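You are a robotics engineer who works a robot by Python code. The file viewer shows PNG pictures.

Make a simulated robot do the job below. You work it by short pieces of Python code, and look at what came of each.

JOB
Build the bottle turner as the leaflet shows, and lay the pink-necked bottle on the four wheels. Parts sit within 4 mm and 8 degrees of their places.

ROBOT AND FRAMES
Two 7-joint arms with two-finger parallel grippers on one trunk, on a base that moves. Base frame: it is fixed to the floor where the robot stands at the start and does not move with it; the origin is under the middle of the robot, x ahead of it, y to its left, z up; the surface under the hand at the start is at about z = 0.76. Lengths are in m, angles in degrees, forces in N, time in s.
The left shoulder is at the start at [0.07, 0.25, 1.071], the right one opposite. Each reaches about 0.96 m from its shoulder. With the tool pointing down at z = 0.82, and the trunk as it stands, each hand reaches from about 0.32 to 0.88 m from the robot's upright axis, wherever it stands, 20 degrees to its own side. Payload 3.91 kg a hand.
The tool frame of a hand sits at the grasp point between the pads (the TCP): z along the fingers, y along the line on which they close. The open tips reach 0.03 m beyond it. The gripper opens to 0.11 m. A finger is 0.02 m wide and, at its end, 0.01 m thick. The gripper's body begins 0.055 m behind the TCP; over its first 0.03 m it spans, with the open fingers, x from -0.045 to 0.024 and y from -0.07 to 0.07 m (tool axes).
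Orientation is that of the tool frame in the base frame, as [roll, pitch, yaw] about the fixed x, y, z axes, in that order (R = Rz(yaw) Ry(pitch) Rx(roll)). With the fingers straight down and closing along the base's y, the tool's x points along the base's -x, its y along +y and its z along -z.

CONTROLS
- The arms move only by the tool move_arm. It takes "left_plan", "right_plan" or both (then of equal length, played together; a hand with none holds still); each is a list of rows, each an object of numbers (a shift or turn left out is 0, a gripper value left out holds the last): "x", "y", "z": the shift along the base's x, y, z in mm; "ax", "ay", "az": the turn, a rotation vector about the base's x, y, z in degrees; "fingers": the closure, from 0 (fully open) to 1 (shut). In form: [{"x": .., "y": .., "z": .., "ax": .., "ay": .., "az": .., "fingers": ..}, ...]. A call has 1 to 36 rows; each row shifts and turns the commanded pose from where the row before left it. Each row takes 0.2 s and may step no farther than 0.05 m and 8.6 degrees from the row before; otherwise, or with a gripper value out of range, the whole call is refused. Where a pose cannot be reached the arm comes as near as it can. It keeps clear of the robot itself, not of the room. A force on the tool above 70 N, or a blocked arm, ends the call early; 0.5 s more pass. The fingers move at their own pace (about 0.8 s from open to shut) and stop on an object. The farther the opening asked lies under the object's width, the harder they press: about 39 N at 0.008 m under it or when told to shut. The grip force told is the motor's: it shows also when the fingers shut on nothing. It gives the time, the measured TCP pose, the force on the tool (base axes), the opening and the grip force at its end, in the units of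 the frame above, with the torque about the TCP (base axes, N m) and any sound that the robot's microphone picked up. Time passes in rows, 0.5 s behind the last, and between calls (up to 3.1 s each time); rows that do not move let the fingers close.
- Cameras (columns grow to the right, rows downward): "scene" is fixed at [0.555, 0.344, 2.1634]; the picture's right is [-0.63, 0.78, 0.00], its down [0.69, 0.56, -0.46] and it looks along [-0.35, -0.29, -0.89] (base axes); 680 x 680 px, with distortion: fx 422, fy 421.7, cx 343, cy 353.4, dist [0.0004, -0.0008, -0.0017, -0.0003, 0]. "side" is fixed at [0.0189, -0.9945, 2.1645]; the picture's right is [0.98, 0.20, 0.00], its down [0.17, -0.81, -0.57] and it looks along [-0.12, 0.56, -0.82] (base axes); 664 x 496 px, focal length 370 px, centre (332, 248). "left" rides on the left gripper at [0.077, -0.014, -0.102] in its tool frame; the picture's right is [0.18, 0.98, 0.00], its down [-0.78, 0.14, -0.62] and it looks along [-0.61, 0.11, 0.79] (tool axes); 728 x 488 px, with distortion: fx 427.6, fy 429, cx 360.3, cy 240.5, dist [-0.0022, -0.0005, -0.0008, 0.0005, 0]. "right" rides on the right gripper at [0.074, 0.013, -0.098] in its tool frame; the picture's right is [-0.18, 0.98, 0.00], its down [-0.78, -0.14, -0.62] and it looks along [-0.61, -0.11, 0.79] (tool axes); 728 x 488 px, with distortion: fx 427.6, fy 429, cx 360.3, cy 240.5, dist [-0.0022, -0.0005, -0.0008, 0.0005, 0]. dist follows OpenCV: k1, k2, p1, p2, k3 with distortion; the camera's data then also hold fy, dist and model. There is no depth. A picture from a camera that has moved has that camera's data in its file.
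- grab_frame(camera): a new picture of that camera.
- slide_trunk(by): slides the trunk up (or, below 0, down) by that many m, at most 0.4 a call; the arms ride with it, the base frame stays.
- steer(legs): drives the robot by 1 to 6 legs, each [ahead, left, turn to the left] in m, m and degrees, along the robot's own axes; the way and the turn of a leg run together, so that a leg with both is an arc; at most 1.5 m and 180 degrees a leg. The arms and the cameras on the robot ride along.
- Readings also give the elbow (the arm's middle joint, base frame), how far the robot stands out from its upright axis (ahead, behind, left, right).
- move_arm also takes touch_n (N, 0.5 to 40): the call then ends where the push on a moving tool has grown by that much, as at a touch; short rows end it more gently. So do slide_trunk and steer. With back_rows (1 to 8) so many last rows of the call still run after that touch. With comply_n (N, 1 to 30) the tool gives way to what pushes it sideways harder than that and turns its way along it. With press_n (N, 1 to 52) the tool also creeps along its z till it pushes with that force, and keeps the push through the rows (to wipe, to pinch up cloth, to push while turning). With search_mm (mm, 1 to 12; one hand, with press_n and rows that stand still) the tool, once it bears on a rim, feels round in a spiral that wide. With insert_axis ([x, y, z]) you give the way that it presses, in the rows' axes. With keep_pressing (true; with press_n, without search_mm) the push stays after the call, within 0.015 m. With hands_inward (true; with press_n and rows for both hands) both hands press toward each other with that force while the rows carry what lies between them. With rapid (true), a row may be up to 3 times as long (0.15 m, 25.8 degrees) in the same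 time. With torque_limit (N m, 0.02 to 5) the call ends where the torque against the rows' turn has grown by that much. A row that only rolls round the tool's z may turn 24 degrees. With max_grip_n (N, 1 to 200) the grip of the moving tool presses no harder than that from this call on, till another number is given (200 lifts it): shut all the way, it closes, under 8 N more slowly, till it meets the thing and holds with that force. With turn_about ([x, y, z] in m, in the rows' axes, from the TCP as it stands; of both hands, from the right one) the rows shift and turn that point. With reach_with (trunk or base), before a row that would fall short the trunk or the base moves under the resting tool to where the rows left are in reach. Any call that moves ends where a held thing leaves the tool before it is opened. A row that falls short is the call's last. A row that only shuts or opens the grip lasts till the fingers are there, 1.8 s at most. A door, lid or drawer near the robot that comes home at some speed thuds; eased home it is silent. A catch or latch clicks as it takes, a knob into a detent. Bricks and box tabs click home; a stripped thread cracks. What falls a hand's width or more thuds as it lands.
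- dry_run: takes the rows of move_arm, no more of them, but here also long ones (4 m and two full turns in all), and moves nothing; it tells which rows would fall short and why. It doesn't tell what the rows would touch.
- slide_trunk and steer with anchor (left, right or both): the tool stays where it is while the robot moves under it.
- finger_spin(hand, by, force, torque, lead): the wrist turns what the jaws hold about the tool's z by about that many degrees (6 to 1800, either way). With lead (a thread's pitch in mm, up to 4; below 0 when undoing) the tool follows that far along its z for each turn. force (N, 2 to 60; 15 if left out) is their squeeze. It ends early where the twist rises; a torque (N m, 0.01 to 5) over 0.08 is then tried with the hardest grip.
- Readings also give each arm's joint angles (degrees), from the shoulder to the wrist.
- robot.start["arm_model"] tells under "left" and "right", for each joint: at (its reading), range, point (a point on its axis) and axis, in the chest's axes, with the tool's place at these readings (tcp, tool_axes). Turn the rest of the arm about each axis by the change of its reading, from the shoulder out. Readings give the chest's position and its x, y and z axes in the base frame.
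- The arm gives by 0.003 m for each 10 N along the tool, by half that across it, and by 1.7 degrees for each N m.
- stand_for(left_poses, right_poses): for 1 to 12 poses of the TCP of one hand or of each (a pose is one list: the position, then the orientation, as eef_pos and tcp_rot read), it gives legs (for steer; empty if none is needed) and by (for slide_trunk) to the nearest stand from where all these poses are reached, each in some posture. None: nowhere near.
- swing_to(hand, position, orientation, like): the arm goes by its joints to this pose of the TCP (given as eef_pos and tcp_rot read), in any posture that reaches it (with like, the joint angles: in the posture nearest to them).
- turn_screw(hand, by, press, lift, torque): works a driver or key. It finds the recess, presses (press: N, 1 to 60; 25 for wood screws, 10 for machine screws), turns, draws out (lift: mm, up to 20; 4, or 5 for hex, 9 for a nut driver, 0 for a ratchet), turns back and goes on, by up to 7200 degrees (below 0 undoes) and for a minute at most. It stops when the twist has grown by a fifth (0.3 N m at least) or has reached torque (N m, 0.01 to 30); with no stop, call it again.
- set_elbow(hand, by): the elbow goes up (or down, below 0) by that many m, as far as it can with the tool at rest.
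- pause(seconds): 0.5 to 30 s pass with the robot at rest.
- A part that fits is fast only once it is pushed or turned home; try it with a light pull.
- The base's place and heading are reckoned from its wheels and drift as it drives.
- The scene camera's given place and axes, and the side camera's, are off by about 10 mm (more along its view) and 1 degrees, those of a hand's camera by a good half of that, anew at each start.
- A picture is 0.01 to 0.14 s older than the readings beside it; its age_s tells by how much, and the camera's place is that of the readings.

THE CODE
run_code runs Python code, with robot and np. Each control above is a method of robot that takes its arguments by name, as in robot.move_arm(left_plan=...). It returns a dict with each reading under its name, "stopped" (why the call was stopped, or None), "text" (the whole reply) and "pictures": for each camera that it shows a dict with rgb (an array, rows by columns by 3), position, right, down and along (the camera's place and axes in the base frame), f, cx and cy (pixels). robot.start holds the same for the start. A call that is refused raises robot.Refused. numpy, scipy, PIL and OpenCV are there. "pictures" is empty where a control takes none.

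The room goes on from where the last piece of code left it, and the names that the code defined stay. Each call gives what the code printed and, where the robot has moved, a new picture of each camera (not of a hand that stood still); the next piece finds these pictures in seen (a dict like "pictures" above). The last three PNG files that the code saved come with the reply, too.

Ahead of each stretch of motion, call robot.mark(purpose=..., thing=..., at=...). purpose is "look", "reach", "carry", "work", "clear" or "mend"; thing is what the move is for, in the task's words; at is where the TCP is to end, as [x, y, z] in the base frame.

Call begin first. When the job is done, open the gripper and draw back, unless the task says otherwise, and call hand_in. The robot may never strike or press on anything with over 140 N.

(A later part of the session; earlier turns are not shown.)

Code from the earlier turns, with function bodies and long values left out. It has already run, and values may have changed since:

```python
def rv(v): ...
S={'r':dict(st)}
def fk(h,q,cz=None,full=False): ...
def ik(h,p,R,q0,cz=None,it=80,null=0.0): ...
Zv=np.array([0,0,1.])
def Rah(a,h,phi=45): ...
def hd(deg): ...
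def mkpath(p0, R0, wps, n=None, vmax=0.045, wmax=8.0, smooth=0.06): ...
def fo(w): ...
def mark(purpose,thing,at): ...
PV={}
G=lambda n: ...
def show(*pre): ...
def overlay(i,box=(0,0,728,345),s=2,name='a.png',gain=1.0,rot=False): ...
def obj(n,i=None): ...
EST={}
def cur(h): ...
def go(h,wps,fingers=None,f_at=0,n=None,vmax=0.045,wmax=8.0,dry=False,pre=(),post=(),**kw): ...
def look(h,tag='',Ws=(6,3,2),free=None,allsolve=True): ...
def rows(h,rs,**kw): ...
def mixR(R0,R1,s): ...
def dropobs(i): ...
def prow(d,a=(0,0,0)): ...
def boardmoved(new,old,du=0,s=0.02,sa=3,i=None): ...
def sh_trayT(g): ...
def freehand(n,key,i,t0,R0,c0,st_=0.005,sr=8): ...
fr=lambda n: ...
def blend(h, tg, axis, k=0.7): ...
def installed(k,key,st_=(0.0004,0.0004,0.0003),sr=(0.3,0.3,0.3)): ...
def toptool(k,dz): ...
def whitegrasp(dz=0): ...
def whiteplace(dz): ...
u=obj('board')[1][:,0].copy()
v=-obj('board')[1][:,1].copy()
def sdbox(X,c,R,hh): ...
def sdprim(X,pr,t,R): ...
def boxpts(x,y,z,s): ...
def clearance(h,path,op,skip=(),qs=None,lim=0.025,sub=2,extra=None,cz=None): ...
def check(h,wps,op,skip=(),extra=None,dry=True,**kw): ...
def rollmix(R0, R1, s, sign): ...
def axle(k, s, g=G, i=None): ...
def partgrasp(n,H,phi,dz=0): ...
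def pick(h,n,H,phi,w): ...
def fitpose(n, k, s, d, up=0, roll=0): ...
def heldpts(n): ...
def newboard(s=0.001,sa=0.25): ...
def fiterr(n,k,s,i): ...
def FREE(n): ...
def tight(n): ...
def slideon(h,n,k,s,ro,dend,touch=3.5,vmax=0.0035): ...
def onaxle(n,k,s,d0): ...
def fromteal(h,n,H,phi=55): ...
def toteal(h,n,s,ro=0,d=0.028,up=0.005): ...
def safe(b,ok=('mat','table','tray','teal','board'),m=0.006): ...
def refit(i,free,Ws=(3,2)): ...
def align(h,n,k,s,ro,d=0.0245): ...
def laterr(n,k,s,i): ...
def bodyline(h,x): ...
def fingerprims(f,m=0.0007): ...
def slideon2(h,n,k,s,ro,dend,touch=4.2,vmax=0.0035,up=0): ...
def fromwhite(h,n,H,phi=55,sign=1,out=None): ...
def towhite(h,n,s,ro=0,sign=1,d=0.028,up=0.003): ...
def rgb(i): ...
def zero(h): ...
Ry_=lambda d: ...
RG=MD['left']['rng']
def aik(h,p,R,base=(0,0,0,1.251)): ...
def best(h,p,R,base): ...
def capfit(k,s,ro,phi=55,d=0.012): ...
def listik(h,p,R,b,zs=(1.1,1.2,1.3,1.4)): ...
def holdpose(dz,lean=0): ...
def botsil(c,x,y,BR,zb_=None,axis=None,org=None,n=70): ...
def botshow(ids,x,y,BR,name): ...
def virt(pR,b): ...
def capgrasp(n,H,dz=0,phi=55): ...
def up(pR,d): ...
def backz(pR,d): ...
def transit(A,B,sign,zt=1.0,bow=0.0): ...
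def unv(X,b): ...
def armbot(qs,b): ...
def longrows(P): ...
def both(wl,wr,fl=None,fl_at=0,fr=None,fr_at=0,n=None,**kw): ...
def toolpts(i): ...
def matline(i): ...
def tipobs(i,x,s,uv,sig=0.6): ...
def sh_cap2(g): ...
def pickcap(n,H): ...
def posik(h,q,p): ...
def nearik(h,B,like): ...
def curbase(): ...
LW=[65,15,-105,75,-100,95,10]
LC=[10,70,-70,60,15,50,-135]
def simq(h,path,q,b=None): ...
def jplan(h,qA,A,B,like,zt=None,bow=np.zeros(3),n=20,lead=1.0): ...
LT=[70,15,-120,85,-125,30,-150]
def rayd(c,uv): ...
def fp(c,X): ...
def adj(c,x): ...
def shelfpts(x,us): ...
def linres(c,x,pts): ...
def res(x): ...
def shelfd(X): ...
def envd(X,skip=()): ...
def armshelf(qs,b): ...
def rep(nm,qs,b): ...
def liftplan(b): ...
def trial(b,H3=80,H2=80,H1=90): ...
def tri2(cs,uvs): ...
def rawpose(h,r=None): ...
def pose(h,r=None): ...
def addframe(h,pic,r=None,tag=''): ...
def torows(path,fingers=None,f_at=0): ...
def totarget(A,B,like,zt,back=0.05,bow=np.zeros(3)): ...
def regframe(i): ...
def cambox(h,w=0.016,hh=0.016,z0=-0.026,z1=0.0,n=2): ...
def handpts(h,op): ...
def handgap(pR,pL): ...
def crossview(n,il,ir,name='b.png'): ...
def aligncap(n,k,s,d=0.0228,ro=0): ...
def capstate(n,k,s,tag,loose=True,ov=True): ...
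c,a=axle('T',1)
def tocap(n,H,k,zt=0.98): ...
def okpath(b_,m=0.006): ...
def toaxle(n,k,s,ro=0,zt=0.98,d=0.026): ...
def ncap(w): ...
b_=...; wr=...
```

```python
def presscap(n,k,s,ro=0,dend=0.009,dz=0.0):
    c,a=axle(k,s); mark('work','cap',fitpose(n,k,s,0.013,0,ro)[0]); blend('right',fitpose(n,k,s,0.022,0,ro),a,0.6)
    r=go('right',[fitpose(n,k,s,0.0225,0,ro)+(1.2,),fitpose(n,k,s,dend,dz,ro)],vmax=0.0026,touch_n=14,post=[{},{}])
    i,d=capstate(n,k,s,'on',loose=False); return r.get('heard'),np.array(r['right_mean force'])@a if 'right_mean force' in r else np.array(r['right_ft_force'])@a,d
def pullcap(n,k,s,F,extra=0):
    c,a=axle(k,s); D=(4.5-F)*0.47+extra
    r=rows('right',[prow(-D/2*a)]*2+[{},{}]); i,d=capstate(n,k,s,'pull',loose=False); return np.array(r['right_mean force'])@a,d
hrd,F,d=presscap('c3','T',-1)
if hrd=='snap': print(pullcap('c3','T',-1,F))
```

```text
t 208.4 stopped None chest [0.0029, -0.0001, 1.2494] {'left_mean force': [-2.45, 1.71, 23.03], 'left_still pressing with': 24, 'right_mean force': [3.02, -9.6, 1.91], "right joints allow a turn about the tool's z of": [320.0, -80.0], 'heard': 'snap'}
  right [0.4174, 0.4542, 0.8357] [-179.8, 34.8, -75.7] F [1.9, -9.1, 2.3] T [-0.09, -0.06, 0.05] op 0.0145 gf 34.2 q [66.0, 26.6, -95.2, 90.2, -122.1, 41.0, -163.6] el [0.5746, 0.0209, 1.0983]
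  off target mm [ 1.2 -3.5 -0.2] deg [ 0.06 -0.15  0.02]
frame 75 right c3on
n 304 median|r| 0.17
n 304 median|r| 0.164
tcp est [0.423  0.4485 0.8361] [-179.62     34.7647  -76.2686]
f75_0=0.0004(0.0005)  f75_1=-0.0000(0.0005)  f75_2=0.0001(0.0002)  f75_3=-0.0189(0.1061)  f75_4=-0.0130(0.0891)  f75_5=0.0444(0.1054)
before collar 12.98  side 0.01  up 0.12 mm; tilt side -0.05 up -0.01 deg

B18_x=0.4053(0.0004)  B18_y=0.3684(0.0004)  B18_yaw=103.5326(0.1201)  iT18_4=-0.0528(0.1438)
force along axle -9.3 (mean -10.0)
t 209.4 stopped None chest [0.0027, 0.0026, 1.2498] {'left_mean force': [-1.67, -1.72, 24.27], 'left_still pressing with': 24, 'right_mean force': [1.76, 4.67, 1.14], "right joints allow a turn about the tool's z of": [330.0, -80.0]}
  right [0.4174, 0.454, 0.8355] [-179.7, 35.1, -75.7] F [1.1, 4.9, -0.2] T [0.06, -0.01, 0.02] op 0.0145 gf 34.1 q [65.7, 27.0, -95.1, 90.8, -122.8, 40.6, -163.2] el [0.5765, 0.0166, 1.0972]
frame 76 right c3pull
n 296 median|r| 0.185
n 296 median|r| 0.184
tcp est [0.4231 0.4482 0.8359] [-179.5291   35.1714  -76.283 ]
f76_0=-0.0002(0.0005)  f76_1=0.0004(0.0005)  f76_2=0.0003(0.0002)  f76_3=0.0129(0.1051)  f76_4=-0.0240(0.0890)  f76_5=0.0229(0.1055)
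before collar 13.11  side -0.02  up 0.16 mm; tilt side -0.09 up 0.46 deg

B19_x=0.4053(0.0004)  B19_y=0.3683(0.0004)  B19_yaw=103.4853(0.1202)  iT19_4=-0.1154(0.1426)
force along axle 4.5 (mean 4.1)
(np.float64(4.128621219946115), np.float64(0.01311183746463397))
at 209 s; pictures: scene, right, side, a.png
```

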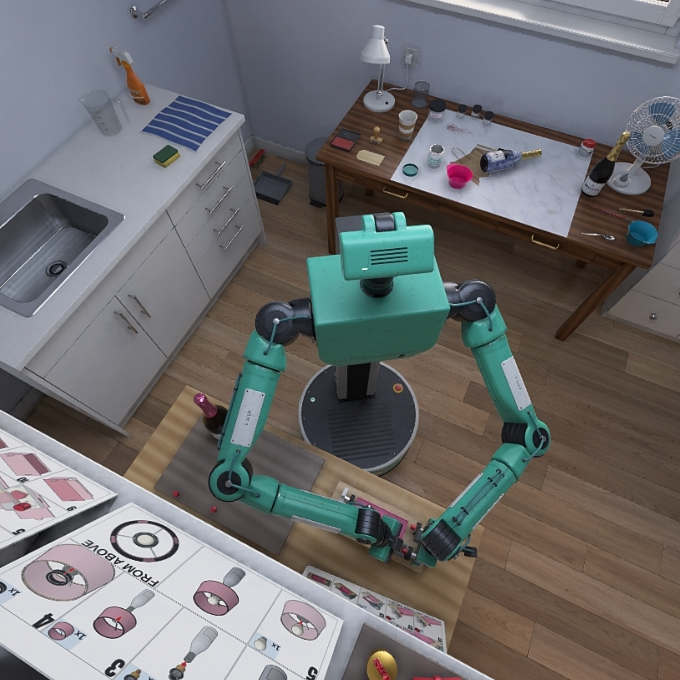

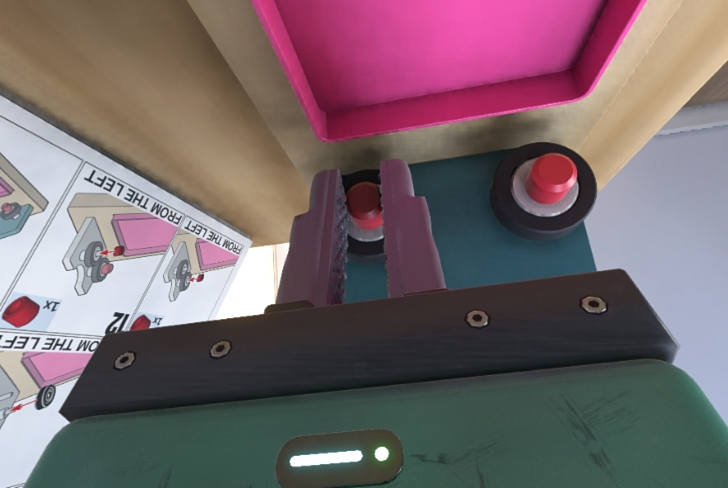

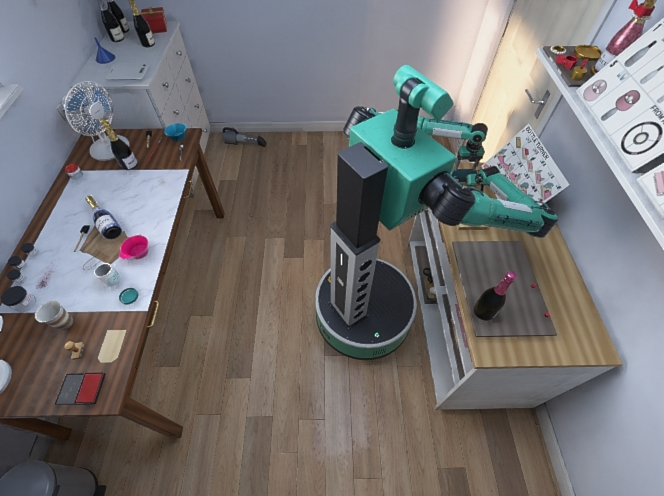

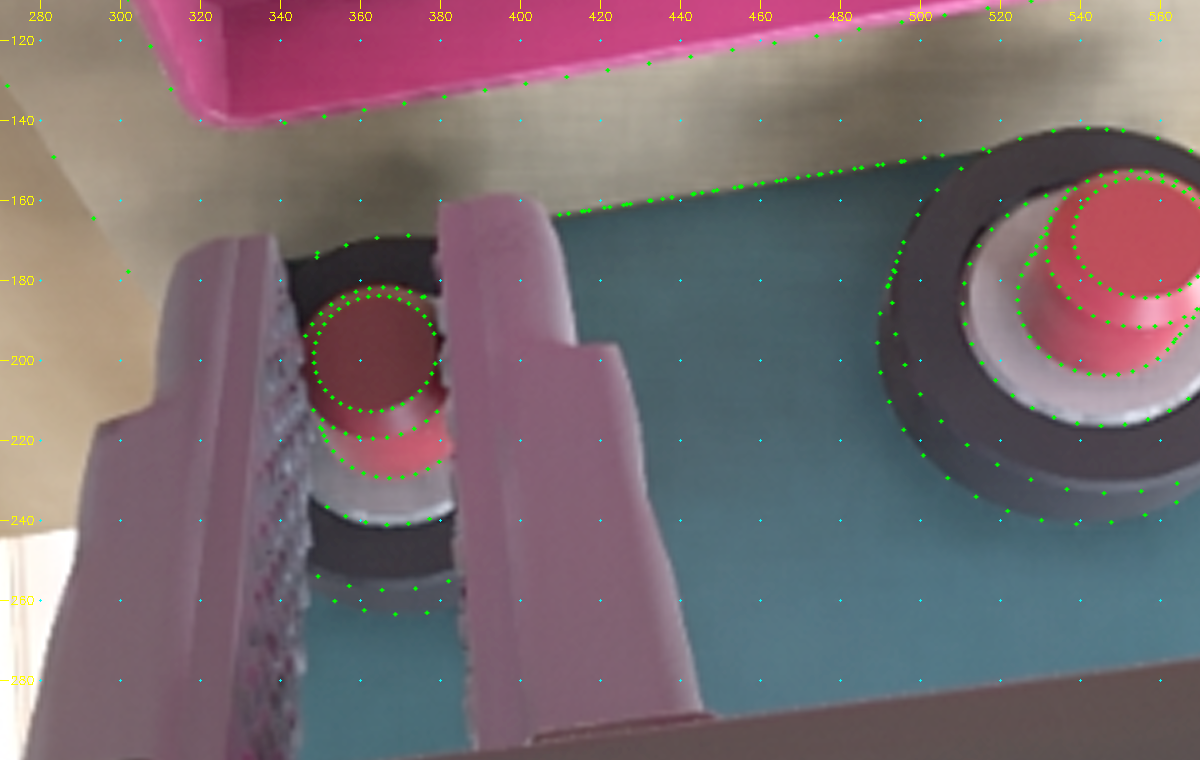

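```python
from scipy.spatial import cKDTree
def armpts(h,pR,q,op):
    d={k:(X@pR[1].T+pR[0],m) for k,(X,m) in handpts(h,op).items()}; _,_,P,Ax=fk(h,q,None,True); w=pR[0]-0.19*pR[1][:,2]
    d['j6']=(np.linspace(w-0.02*Ax[5],w+0.02*Ax[5],3),0.04); d['fore']=(np.linspace(P[3],w,14)[:-1],0.042); return d
LP=armpts('left',pose('left'),np.array(S['r']['left_joint angles']),0.08); LT_={k:(cKDTree(X),m) for k,(X,m) in LP.items()}
def gap2(pR,q):
    return min((round(T.query(Y)[0].min()-m-m2,3),k,k2) for k,(T,m) in LT_.items() for k2,(Y,m2) in armpts('right',pR,q,0.02).items())
for s in(-1,1):
    for ro in(-45,-30,-15,0,15,30,45):
        B=capfit('W',s,ro,d=0.028); q=nearik('right',B,np.array([88,8,-121,80,-76,90,12.])); print(s,ro,np.round(q),round(np.minimum(q-RG[:,0],RG[:,1]-q).min()),gap2(B,q),gap2(up(B,0.03),q)[0])
print([(k,round((X@u).min()-m-obj('board')[0]@u,3),round(X[:,2].min()-m-G('zb'),3)) for k,(X,m) in LP.items()])
```

```text
-1 -45 [  82.    6. -130.   54.  -43.  101.  -34.] 14 (np.float64(0.02), 'finger', 'camera') 0.019
-1 -30 [  81.   11. -118.   64.  -62.   98.  -17.] 17 (np.float64(0.001), 'body', 'j6') 0.002
-1 -15 [  83.   12. -118.   73.  -72.   95.   -2.] 20 (np.float64(-0.007), 'body', 'wrist') -0.002
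-1 0 [  88.    9. -124.   80.  -78.   90.   11.] 23 (np.float64(-0.007), 'body', 'wrist') -0.007
-1 15 [  89.    7. -126.   84.  -87.   91.   26.] 21 (np.float64(-0.008), 'wrist', 'j6') -0.009
-1 30 [  90.    1. -132.   86.  -92.   93.   39.] 15 (np.float64(-0.009), 'body', 'j6') -0.009
-1 45 [  88.   -3. -134.   86.  -99.  100.   52.] 13 (np.float64(-0.009), 'body', 'j6') -0.008
1 -45 [  80.    9. -122.   62.  -48.  100.  -25.] 15 (np.float64(-0.003), 'body', 'j6') -0.004
1 -30 [  79.   13. -114.   71.  -64.   98.   -9.] 17 (np.float64(-0.007), 'body', 'wrist') -0.007
1 -15 [  85.   11. -121.   79.  -69.   91.    3.] 24 (np.float64(-0.007), 'body', 'wrist') -0.007
1 0 [  87.    8. -123.   84.  -78.   90.   17.] 24 (np.float64(-0.007), 'body', 'wrist') -0.009
1 15 [  90.    3. -128.   88.  -83.   89.   31.] 19 (np.float64(-0.007), 'body', 'j6') -0.003
1 30 [  89.   -1. -130.   90.  -91.   95.   45.] 17 (np.float64(-0.005), 'body', 'j6') -0.005
1 45 [  87.   -5. -133.   89.  -97.  102.   57.] 13 (np.float64(0.016), 'finger', 'camera') 0.001
[('finger', np.float64(0.125), np.float64(0.079)), ('body', np.float64(0.092), np.float64(0.164)), ('camera', np.float64(0.208), np.float64(0.22)), ('stalk', np.float64(0.147), np.float64(0.229)), ('wrist', np.float64(0.089), np.float64(0.191)), ('j6', np.float64(0.079), np.float64(0.259)), ('fore', np.float64(0.105), np.float64(0.228))]
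at 209 s; pictures: none, as the robot has not moved
```

```python
def leanpose(lean,dz,du=-0.002):
    tb,Rb=obj('board'); R=rv(-v*lean)@Rah(-Zv,u,0)
    return tb+Rb@[G('sT')+du,0,G('TH')+dz]-R@[0.0098,0,0.0298],R
ql=np.array(S['r']['left_joint angles'],float)
for lean in(20,28,35):
    Lp=leanpose(lean,0); q_,e=ik('left',*Lp,ql); LP=armpts('left',Lp,q_,0.08); LT_={k:(cKDTree(X),m) for k,(X,m) in LP.items()}; print(lean,np.round(Lp[1][:,2]@u,2),np.round(q_),e)
    for s in(-1,1):
        B=capfit('W',s,0,d=0.027); q=nearik('right',B,np.array([88,8,-121,80,-76,90,12.])); print('  ',s,gap2(B,q),gap2((B[0]+[0,0,0.04]+0.004*u,B[1]),q))
```

```text
20 -0.34 [ 55.  20. -59.  77.  73. -93. -77.] 6.121021545179994e-07
   -1 (np.float64(0.016), 'finger', 'camera') (np.float64(0.007), 'body', 'camera')
   1 (np.float64(0.027), 'body', 'wrist') (np.float64(0.006), 'body', 'camera')
28 -0.47 [ 54.  20. -56.  73.  79. -93. -81.] 9.67127245723111e-06
   -1 (np.float64(0.019), 'finger', 'camera') (np.float64(0.019), 'body', 'camera')
   1 (np.float64(0.029), 'finger', 'camera') (np.float64(0.019), 'body', 'camera')
35 -0.57 [ 53.  19. -53.  70.  85. -93. -85.] 2.752949711751376e-07
   -1 (np.float64(0.022), 'finger', 'camera') (np.float64(0.031), 'body', 'camera')
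   1 (np.float64(0.031), 'finger', 'camera') (np.float64(0.031), 'body', 'camera')
at 209 s; pictures: none, as the robot has not moved
```

```python
mark('clear','cap',cur('right')[0])
rows('right',[{'fingers':fo(0.034)}]); EST.pop('right')
onaxle('c3','T',-1,0.013); S['held']=None
i=look('right','c3rel',Ws=(5,3,2),free='onc3',allsolve=False); show('onc3')
il=look('left','hold2',Ws=(4,2),allsolve=False)
wr=tocap('c2',80,'T'); n_=ncap(wr); b_=check('right',wr,0.034,skip=('c3',),n=n_)
L0=cur('left'); Lp=leanpose(33,0.006,-0.003); cn=np.array([0.0098,0,0.0298]); c0=L0[0]+L0[1]@cn+[0,0,0.016]; c1=Lp[0]+Lp[1]@cn
wl=[up(L0,0.001)+(25,),up(L0,0.016)+(2,)]+[(c0+(c1-c0)*s*[1,1,0]-mixR(L0[1],Lp[1],s)@cn,mixR(L0[1],Lp[1],s)) for s in(0.33,0.67,1)]
pl=mkpath(*L0,wl,n_); print([round((p+R@cn)[2]-G('zb')-G('TH'),4) for p,R in pl][::3]); print(robot.dry_run(left_plan=torows(pl),right_plan=torows(mkpath(*cur('right'),wr,n_)))['text'])
if okpath(b_):
    mark('reach','cap',capgrasp('c2',80)[0]); both(wl,wr,n=n_)
    newboard(0.0005,0.15); PV[S['iT']+'4']=2.0
    il=look('left','lean',Ws=(8,5,3,2),free=(S['B'],S['iT']),allsolve=False); show(S['iT'],S['B']); L=cur('left'); e=L[0]+L[1]@cn-(obj('board')[0]+obj('board')[1]@[G('sT'),0,G('TH')]); print('corner u,v,z',e@u,e@v,e[2]); overlay(il)
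```

```text
t 211.3 stopped None chest [0.0027, 0.0015, 1.2499] {'left_mean force': [-1.69, 0.07, 23.64], 'left_still pressing with': 24, 'right_mean force': [-0.22, 0.52, 0.13], "right joints allow a turn about the tool's z of": [320.0, -80.0]}
  right [0.4174, 0.4524, 0.8359] [-179.8, 35.1, -75.5] F [0.0, -0.4, -0.5] T [0.02, 0.01, 0.01] op 0.0335 gf 0.1 q [65.7, 27.0, -95.2, 90.8, -122.6, 40.5, -163.5] el [0.5765, 0.0166, 1.0972]
frame 77 right c3rel
n 382 median|r| 0.198
tcp est [0.4227 0.4469 0.8352] [-179.6657   35.0936  -76.1771]
f77_0=-0.0001(0.0001)  f77_1=0.0001(0.0001)  f77_2=-0.0006(0.0001)  f77_3=0.0051(0.0628)  f77_4=-0.0399(0.0600)  f77_5=0.0395(0.0716)
onc3=0.0133(0.0002)
frame 78 left hold2
n 193 median|r| 0.203
tcp est [0.3732 0.5005 0.8955] [179.924    0.0494 103.2814]
f78_0=0.0007(0.0001)  f78_1=-0.0007(0.0001)  f78_2=-0.0008(0.0002)  f78_3=-0.0965(0.0719)  f78_4=-0.0934(0.0807)  f78_5=0.0650(0.0712)
 28 [  48.   96. -112.   81.   27.   47. -142.] margin [100.  46.  35.  31.  43.  63.  10.] bottle 0.063 shelf 0.137 step 7.0 [ 0.51 -0.41  1.26]
32 rows, max step [43.4  7.8] every row is in reach
0 [0.423 0.447 0.835] [  65.   28.  -95.   91. -123.   40. -163.] 0.0001 [0.58 0.01 1.1 ]
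4 [0.434 0.415 0.897] [  69.   34.  -92.  100. -118.   45. -162.] 0.0 [ 0.6  -0.03  1.13]
8 [0.496 0.282 0.961] [  70.   56.  -85.  112.  -91.   51. -158.] 0.0 [ 0.62 -0.17  1.17]
12 [0.545 0.176 0.98 ] [  67.   73.  -82.  113.  -69.   52. -154.] 0.0 [ 0.6  -0.28  1.2 ]
16 [0.587 0.086 0.978] [  62.   86.  -83.  110.  -48.   52. -150.] 0.0 [ 0.56 -0.35  1.23]
20 [0.626 0.001 0.961] [  57.   95.  -87.  105.  -28.   50. -148.] 0.0 [ 0.52 -0.4   1.26]
24 [ 0.665 -0.084  0.93 ] [  53.  100.  -96.   97.   -6.   49. -146.] 0.0 [ 0.5  -0.42  1.28]
28 [ 0.705 -0.171  0.881] [  50.  100. -105.   88.   15.   48. -143.] 0.0 [ 0.5  -0.42  1.28]
32 [ 0.727 -0.217  0.836] [  48.   96. -112.   81.   27.   47. -142.] 0.0 [ 0.51 -0.41  1.26]
clearance: finger/w4 6@0.0, finger/tray 8@0.0, finger/teal 12@0.0, camera/w3 14@0.0, finger/board 19@0.0, stalk/w3 22@0.0, camera/w1 23@0.0, finger/w2 24@0.0
[np.float64(0.0), np.float64(0.0008), np.float64(0.0093), np.float64(0.016), np.float64(0.0159), np.float64(0.016), np.float64(0.0159), np.float64(0.0159), np.float64(0.016), np.float64(0.0159), np.float64(0.016)]
every row is in reach
t 219.0 stopped None chest [0.0039, 0.0013, 1.2518] {"left joints allow a turn about the tool's z of": [90.0, -260.0], "right joints allow a turn about the tool's z of": [310.0, -30.0]}
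  left [0.3659, 0.5107, 0.9023] [179.8, 33.1, 103.7] F [0.9, 0.5, 0.5] T [-0.01, 0.0, 0.0] op 0.0799 gf 0.1 q [52.1, 20.9, -52.6, 73.2, 83.0, -93.5, -82.8] el [-0.0228, 0.5353, 1.0293]
  right [0.7308, -0.2087, 0.8359] [-179.8, -55.2, 80.3] F [0.0, -0.6, -0.8] T [0.0, 0.02, 0.03] op 0.0335 gf 0.0 q [53.0, 96.1, -115.2, 80.9, 26.3, 47.0, -141.9] el [0.5056, -0.408, 1.2569]
  left off target mm [-0.1  0.7 -9.7]
  right off target mm [ 1.3 -1.3 -0.2]
frame 79 left lean
n 402 median|r| 0.423
tcp est [0.3719 0.5058 0.9006] [179.7231  33.3357 102.9277]
f79_0=0.0000(0.0005)  f79_1=-0.0007(0.0005)  f79_2=-0.0013(0.0002)  f79_3=-0.2735(0.0530)  f79_4=-0.1202(0.0741)  f79_5=-0.0449(0.0657)
iT20_0=-0.0004(0.0002)  iT20_1=0.0000(0.0002)  iT20_2=0.0006(0.0003)  iT20_3=0.0871(0.1952)  iT20_4=1.7192(0.2852)  iT20_5=-0.0002(0.0843)
B20_x=0.4054(0.0004)  B20_y=0.3685(0.0004)  B20_yaw=103.5806(0.0827)
corner u,v,z -0.0027198753921023233 -0.00024517037838467343 0.0046432187564015015
at 219 s; pictures: scene, right, left, side, a.png
```

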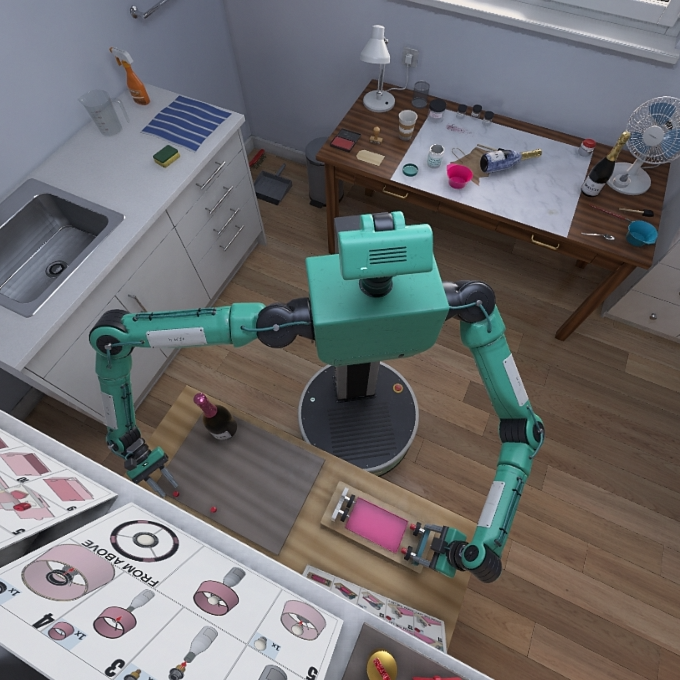

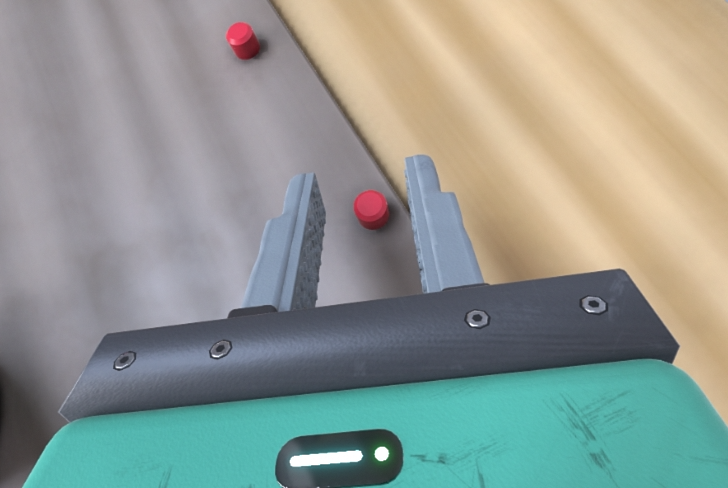

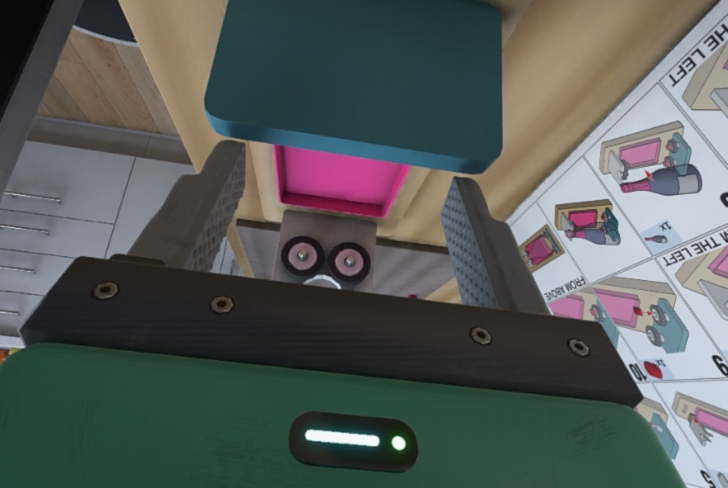

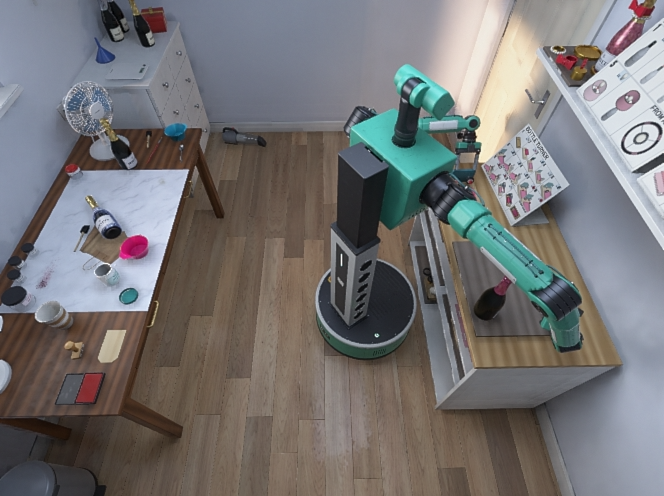

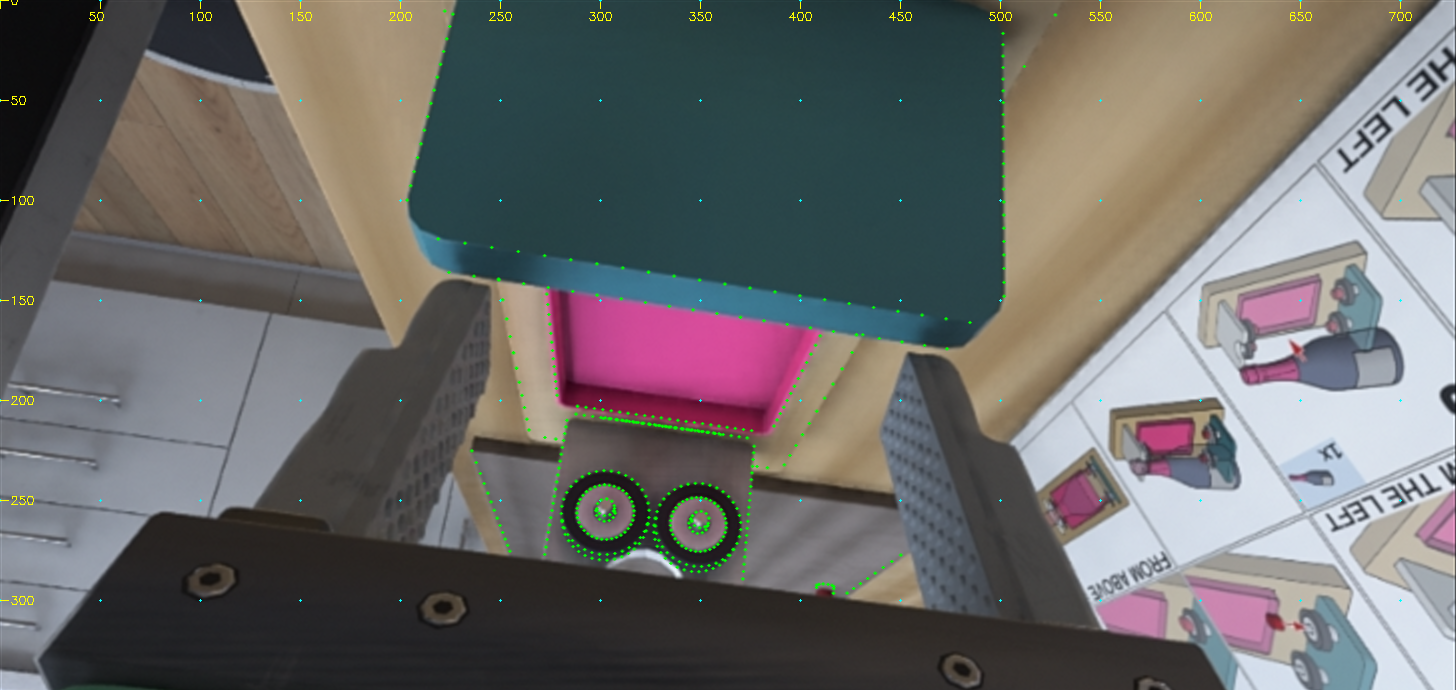

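```python
mark('work','teal plate',leanpose(33,0,-0.003)[0])
rows('left',[prow([0,0,-3]),{},{},{},{}],press_n=22,keep_pressing=True,insert_axis=[0,0,-1])
newboard(0.0005,0.15); il=look('left','lean2',Ws=(6,4,3,2),free=(S['B'],S['iT']),allsolve=False); show(S['iT'],S['B']); overlay(il,name='b.png')
if S['r']['left_mean force'][2]>15:
    i=look('right','prec2',Ws=(8,5,3,2),free=('c2x','c2y'))
    mark('reach','cap',capgrasp('c2',80)[0]); ig=pickcap('c2',80); S['held']='c2'
    LP=armpts('left',pose('left'),np.array(S['r']['left_joint angles']),0.08); LT_={k:(cKDTree(X),m) for k,(X,m) in LP.items()}
    wr=toaxle('c2','W',-1,zt=0.965); b_=check('right',wr,0.015,skip=('c2',),extra=heldpts('c2'),n=ncap(wr))
    P=mkpath(*cur('right'),wr); qs=simq('right',P,np.array(S['r']['right_joint angles'],float)); print(min(gap2(p,q) for p,q in zip(P,qs)))
```

```text
t 220.2 stopped None chest [0.0024, -0.0001, 1.2517] {'left_mean force': [-3.0, 0.26, 19.98], 'left_still pressing with': 22, 'right_mean force': [0.26, -0.16, -0.12], "left joints allow a turn about the tool's z of": [80.0, -260.0]}
  left [0.3646, 0.5116, 0.8961] [180.0, 33.5, 103.8] F [-3.4, -1.1, 21.1] T [-0.21, 0.17, 0.02] op 0.0802 gf 0.5 q [51.9, 20.4, -52.6, 71.6, 83.1, -93.4, -83.9] el [-0.021, 0.5322, 1.0261]
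frame 80 left lean2
n 394 median|r| 0.414
tcp est [0.3718 0.5066 0.8961] [179.8454  33.8085 103.0319]
f80_0=0.0004(0.0005)  f80_1=-0.0005(0.0005)  f80_2=-0.0003(0.0002)  f80_3=-0.3271(0.0520)  f80_4=-0.1540(0.0741)  f80_5=0.0233(0.0653)
iT21_0=-0.0003(0.0002)  iT21_1=0.0000(0.0003)  iT21_2=0.0007(0.0003)  iT21_3=0.1195(0.2084)  iT21_4=1.6214(0.2583)  iT21_5=0.0060(0.0838)
B21_x=0.4054(0.0004)  B21_y=0.3687(0.0004)  B21_yaw=103.6147(0.0831)
frame 81 right prec2
n 145 median|r| 0.143
n 16051 median|r| 0.199
n 16050 median|r| 0.197
tcp est [ 0.727  -0.2184  0.8359] [-179.9533  -55.3992   79.6962]
f81_0=-0.0003(0.0004)  f81_1=0.0009(0.0004)  f81_2=0.0004(0.0005)  f81_3=0.0023(0.1041)  f81_4=-0.0009(0.1147)  f81_5=-0.0476(0.0732)
t 221.6 stopped None chest [0.0026, 0.0001, 1.2517] {'left_still pressing with': 22, "right joints allow a turn about the tool's z of": [310.0, -20.0]}
  right [0.7313, -0.197, 0.8025] [-180.0, -54.8, 80.5] F [-0.2, 0.0, -0.5] T [0.02, 0.01, 0.0] op 0.0335 gf 0.1 q [51.4, 90.7, -117.4, 77.3, 32.0, 47.1, -146.2] el [0.5278, -0.3856, 1.2398]
  off target mm [-0.2 -1.2  2.3] deg [-0.2   0.04 -0.24]
t 222.2 stopped None chest [0.0026, 0.0001, 1.2516] {'left_mean force': [-2.11, 0.33, 20.91], 'left_still pressing with': 22, 'right_mean force': [-0.12, -0.07, 0.06], "right joints allow a turn about the tool's z of": [310.0, -20.0]}
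  right [0.7312, -0.1967, 0.8023] [-179.9, -54.8, 80.4] F [1.1, 0.6, 1.0] T [0.01, 0.01, 0.01] op 0.0146 gf 36.9 q [51.4, 90.7, -117.4, 77.3, 32.1, 47.1, -146.2] el [0.5303, -0.3862, 1.2389]
frame 82 right c2grip
n 95 median|r| 0.151
n 94 median|r| 0.15
tcp est [ 0.729  -0.2069  0.8014] [-179.8798  -54.8777   79.7572]
f82_0=-0.0000(0.0003)  f82_1=-0.0000(0.0006)  f82_2=-0.0003(0.0005)  f82_3=0.0079(0.1137)  f82_4=-0.0054(0.1170)  f82_5=0.0104(0.0941)
c2x=0.7320(0.0000)  c2y=-0.1887(0.0000)  c2gx=0.7321(0.0002)  c2gy=-0.1891(0.0004)
in hand [-0.0134 -0.0001  0.0315] [ 0.8179 -0.0012 -0.5753] corner [-0.01    0.      0.0308]
 25 [  88.   11. -117.   81.  -80.   96.   12.] margin [82. 34. 30. 46. 84. 19. 31.] bottle 0.067 shelf 0.074 step 10.0 [0.54 0.13 1.23]
29 rows, max step [44.2  7.9] every row is in reach
0 [ 0.729 -0.207  0.801] [  51.   91. -118.   77.   33.   48. -147.] 0.0 [ 0.53 -0.39  1.24]
4 [ 0.694 -0.143  0.892] [  54.   99. -108.   90.   17.   50. -124.] 0.0 [ 0.5  -0.42  1.27]
8 [ 0.62  -0.007  0.952] [ 55.  92. -95.  98.  -4.  59. -88.] 0.0 [ 0.53 -0.39  1.24]
12 [0.556 0.111 0.968] [ 65.  74. -91.  97. -29.  70. -52.] 0.0 [ 0.59 -0.29  1.2 ]
16 [0.509 0.197 0.959] [ 77.  54. -97.  94. -50.  81. -26.] 0.0 [ 0.63 -0.15  1.19]
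20 [0.472 0.264 0.94 ] [  85.   34. -106.   90.  -66.   89.   -6.] 0.0 [ 0.62 -0.01  1.22]
24 [0.445 0.313 0.912] [  88.   17. -115.   84.  -77.   94.    8.] 0.0 [0.57 0.1  1.23]
28 [0.44  0.32  0.867] [  85.   11. -118.   79.  -82.   94.   12.] 0.0 [0.54 0.13 1.21]
29 [0.44  0.319 0.861] [  84.   11. -118.   79.  -83.   94.   12.] 0.0 [0.54 0.13 1.2 ]
clearance: part/mat 0@0.0, finger/mat 3@0.0, part/table 5@0.0, part/white 6@28.5, finger/table 8@0.0, finger/white 10@29.0, part/w3 14@29.0, finger/w3 18@29.0, finger/w1 18@29.0, part/w1 21@29.0, body/mat 24@0.0
(np.float64(0.02), 'finger', 'camera')
at 222 s; pictures: scene, right, left, side, b.png, a.png
```

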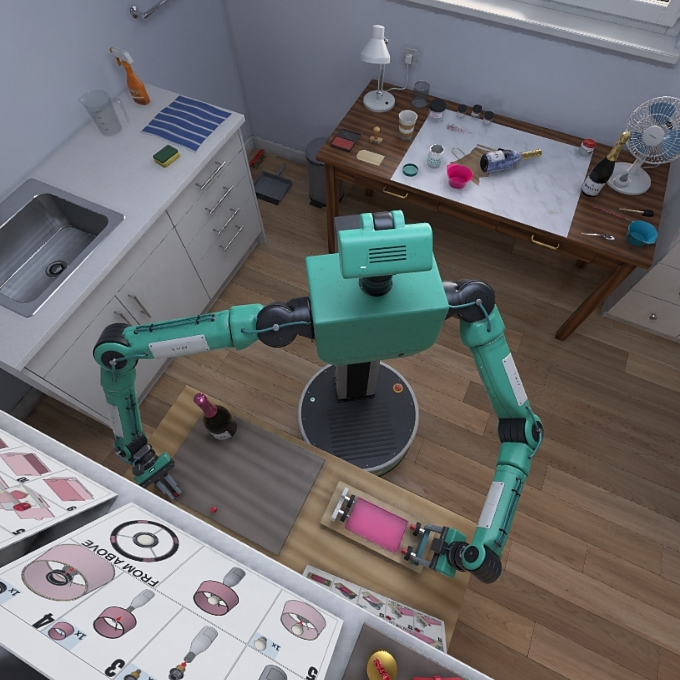

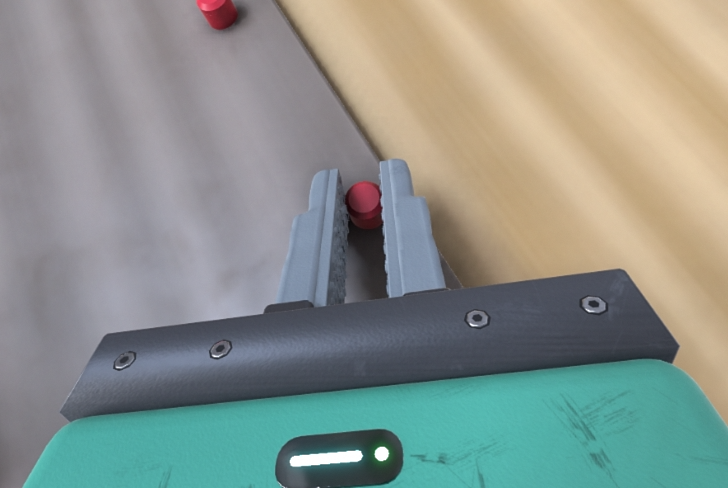

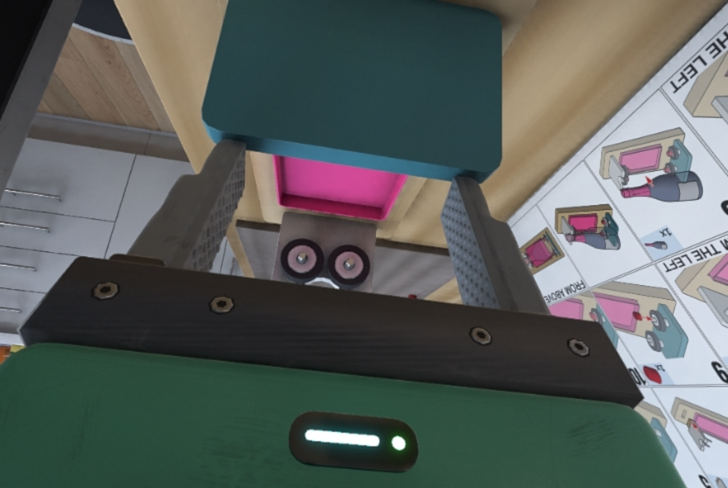

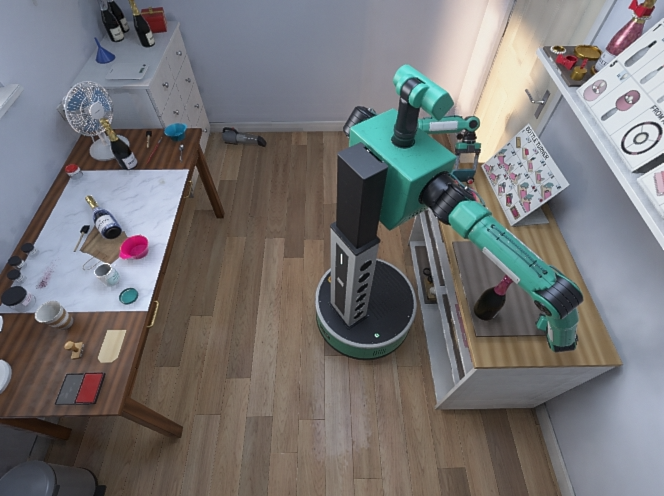

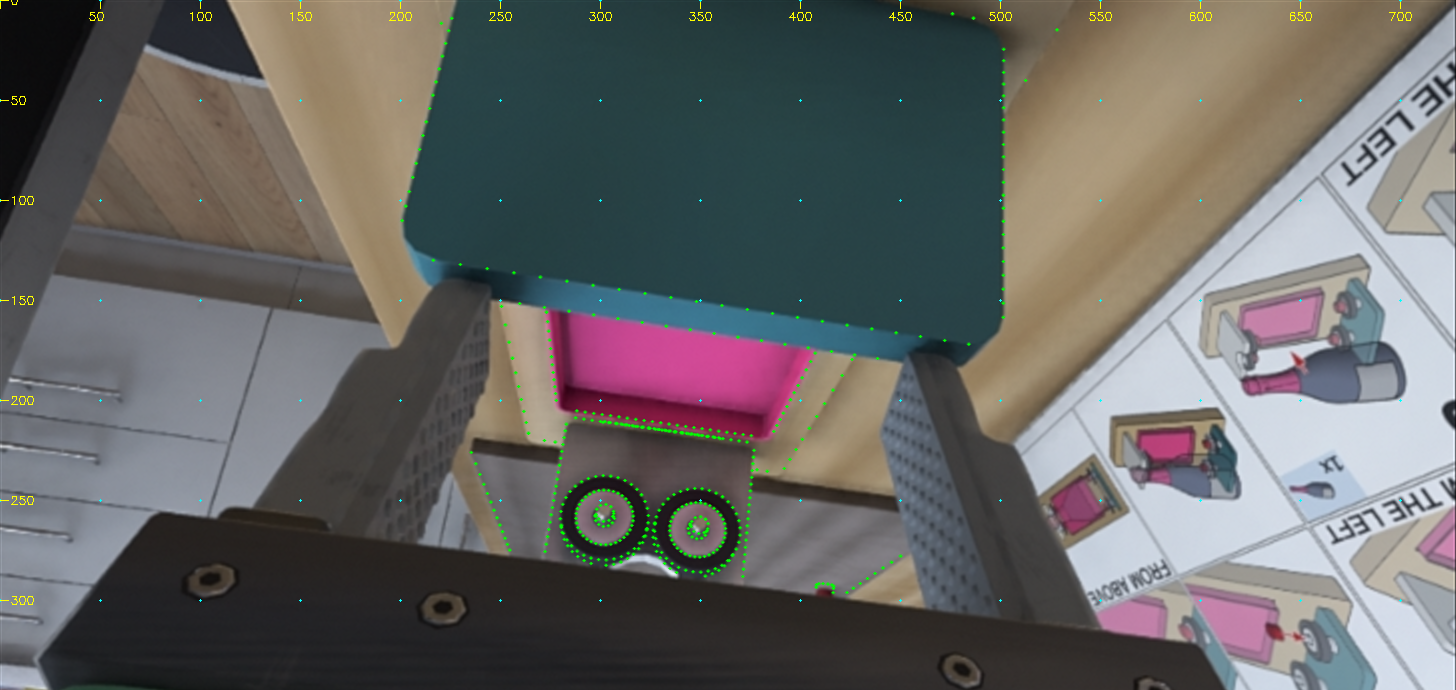

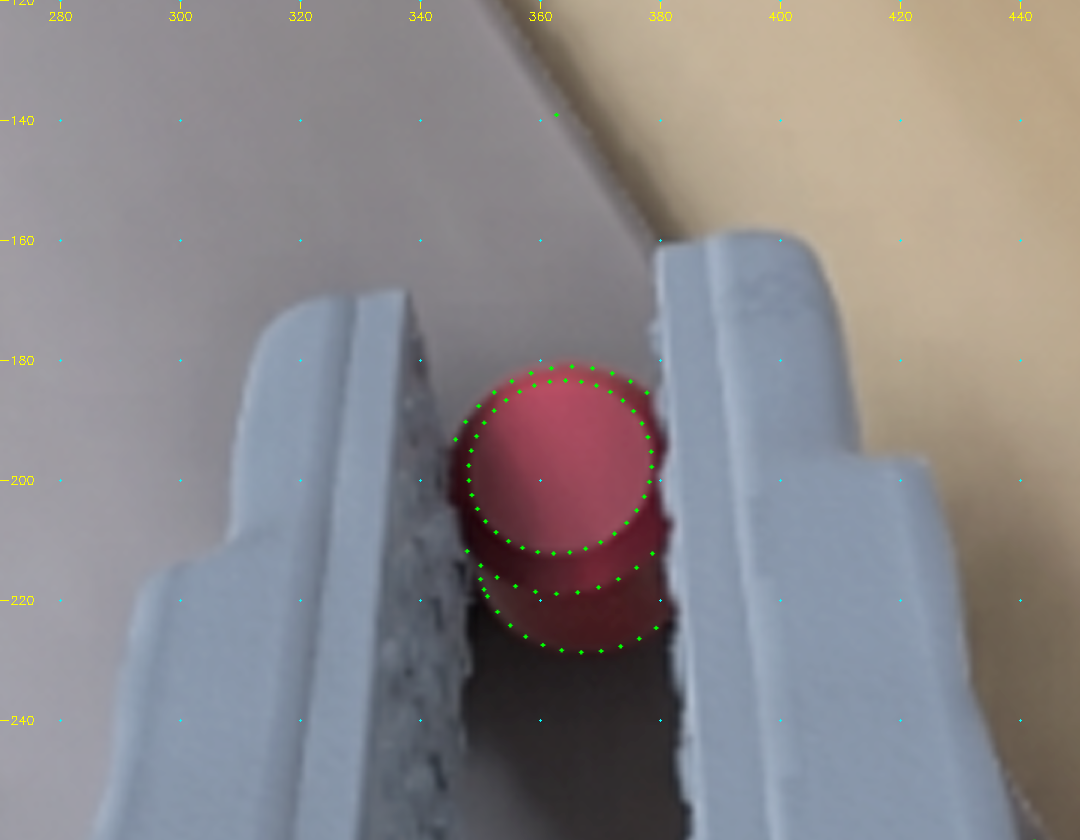

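```python
mark('carry','cap',wr[-1][0]); go('right',wr,n=ncap(wr))
newboard(0.0005,0.15); i=look('right','c2pre',Ws=(6,4,3,2),free=FREE('c2')); show(S['B'],S['iW'],'hc2_'); fiterr('c2','W',-1,i); overlay(i,(170,90,470,300),4,'b.png',gain=1.5)
```

```text
t 229.0 stopped None chest [0.0016, 0.0028, 1.2497] {'left_still pressing with': 22, "right joints allow a turn about the tool's z of": [170.0, -180.0]}
  right [0.4364, 0.3257, 0.8583] [180.0, 34.5, 104.5] F [-0.3, -0.2, 0.1] T [0.01, -0.01, 0.02] op 0.0146 gf 37.1 q [86.1, 9.7, -121.0, 79.4, -80.6, 91.9, 11.4] el [0.5332, 0.1419, 1.2156]
  off target mm [ 0.7  1.2 -2.7] deg [0.06 0.01 0.29]
frame 83 right c2pre
n 271 median|r| 0.202
n 16415 median|r| 0.196
n 16415 median|r| 0.195
tcp est [0.4399 0.3204 0.8594] [-179.9206   34.4988  103.6969]
f83_0=0.0002(0.0005)  f83_1=0.0005(0.0006)  f83_2=0.0004(0.0003)  f83_3=-0.0148(0.0745)  f83_4=-0.0284(0.0724)  f83_5=-0.0368(0.0679)
B22_x=0.4052(0.0004)  B22_y=0.3685(0.0004)  B22_yaw=103.5605(0.1013)
iW22_0=0.0000(0.0002)  iW22_1=-0.0002(0.0002)  iW22_2=-0.0001(0.0003)  iW22_3=-0.1065(0.1736)  iW22_4=1.9466(0.2265)  iW22_5=0.0002(0.0848)
hc2_0=0.0001(0.0002)  hc2_1=-0.0000(0.0001)  hc2_2=-0.0000(0.0003)  hc2_3=0.0185(0.1982)  hc2_4=-0.1719(0.3413)  hc2_5=0.0266(0.1965)
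before collar 26.13  side 0.78  up 0.04 mm; tilt side 0.01 up -2.38 deg
at 229 s; pictures: scene, right, side, b.png
```

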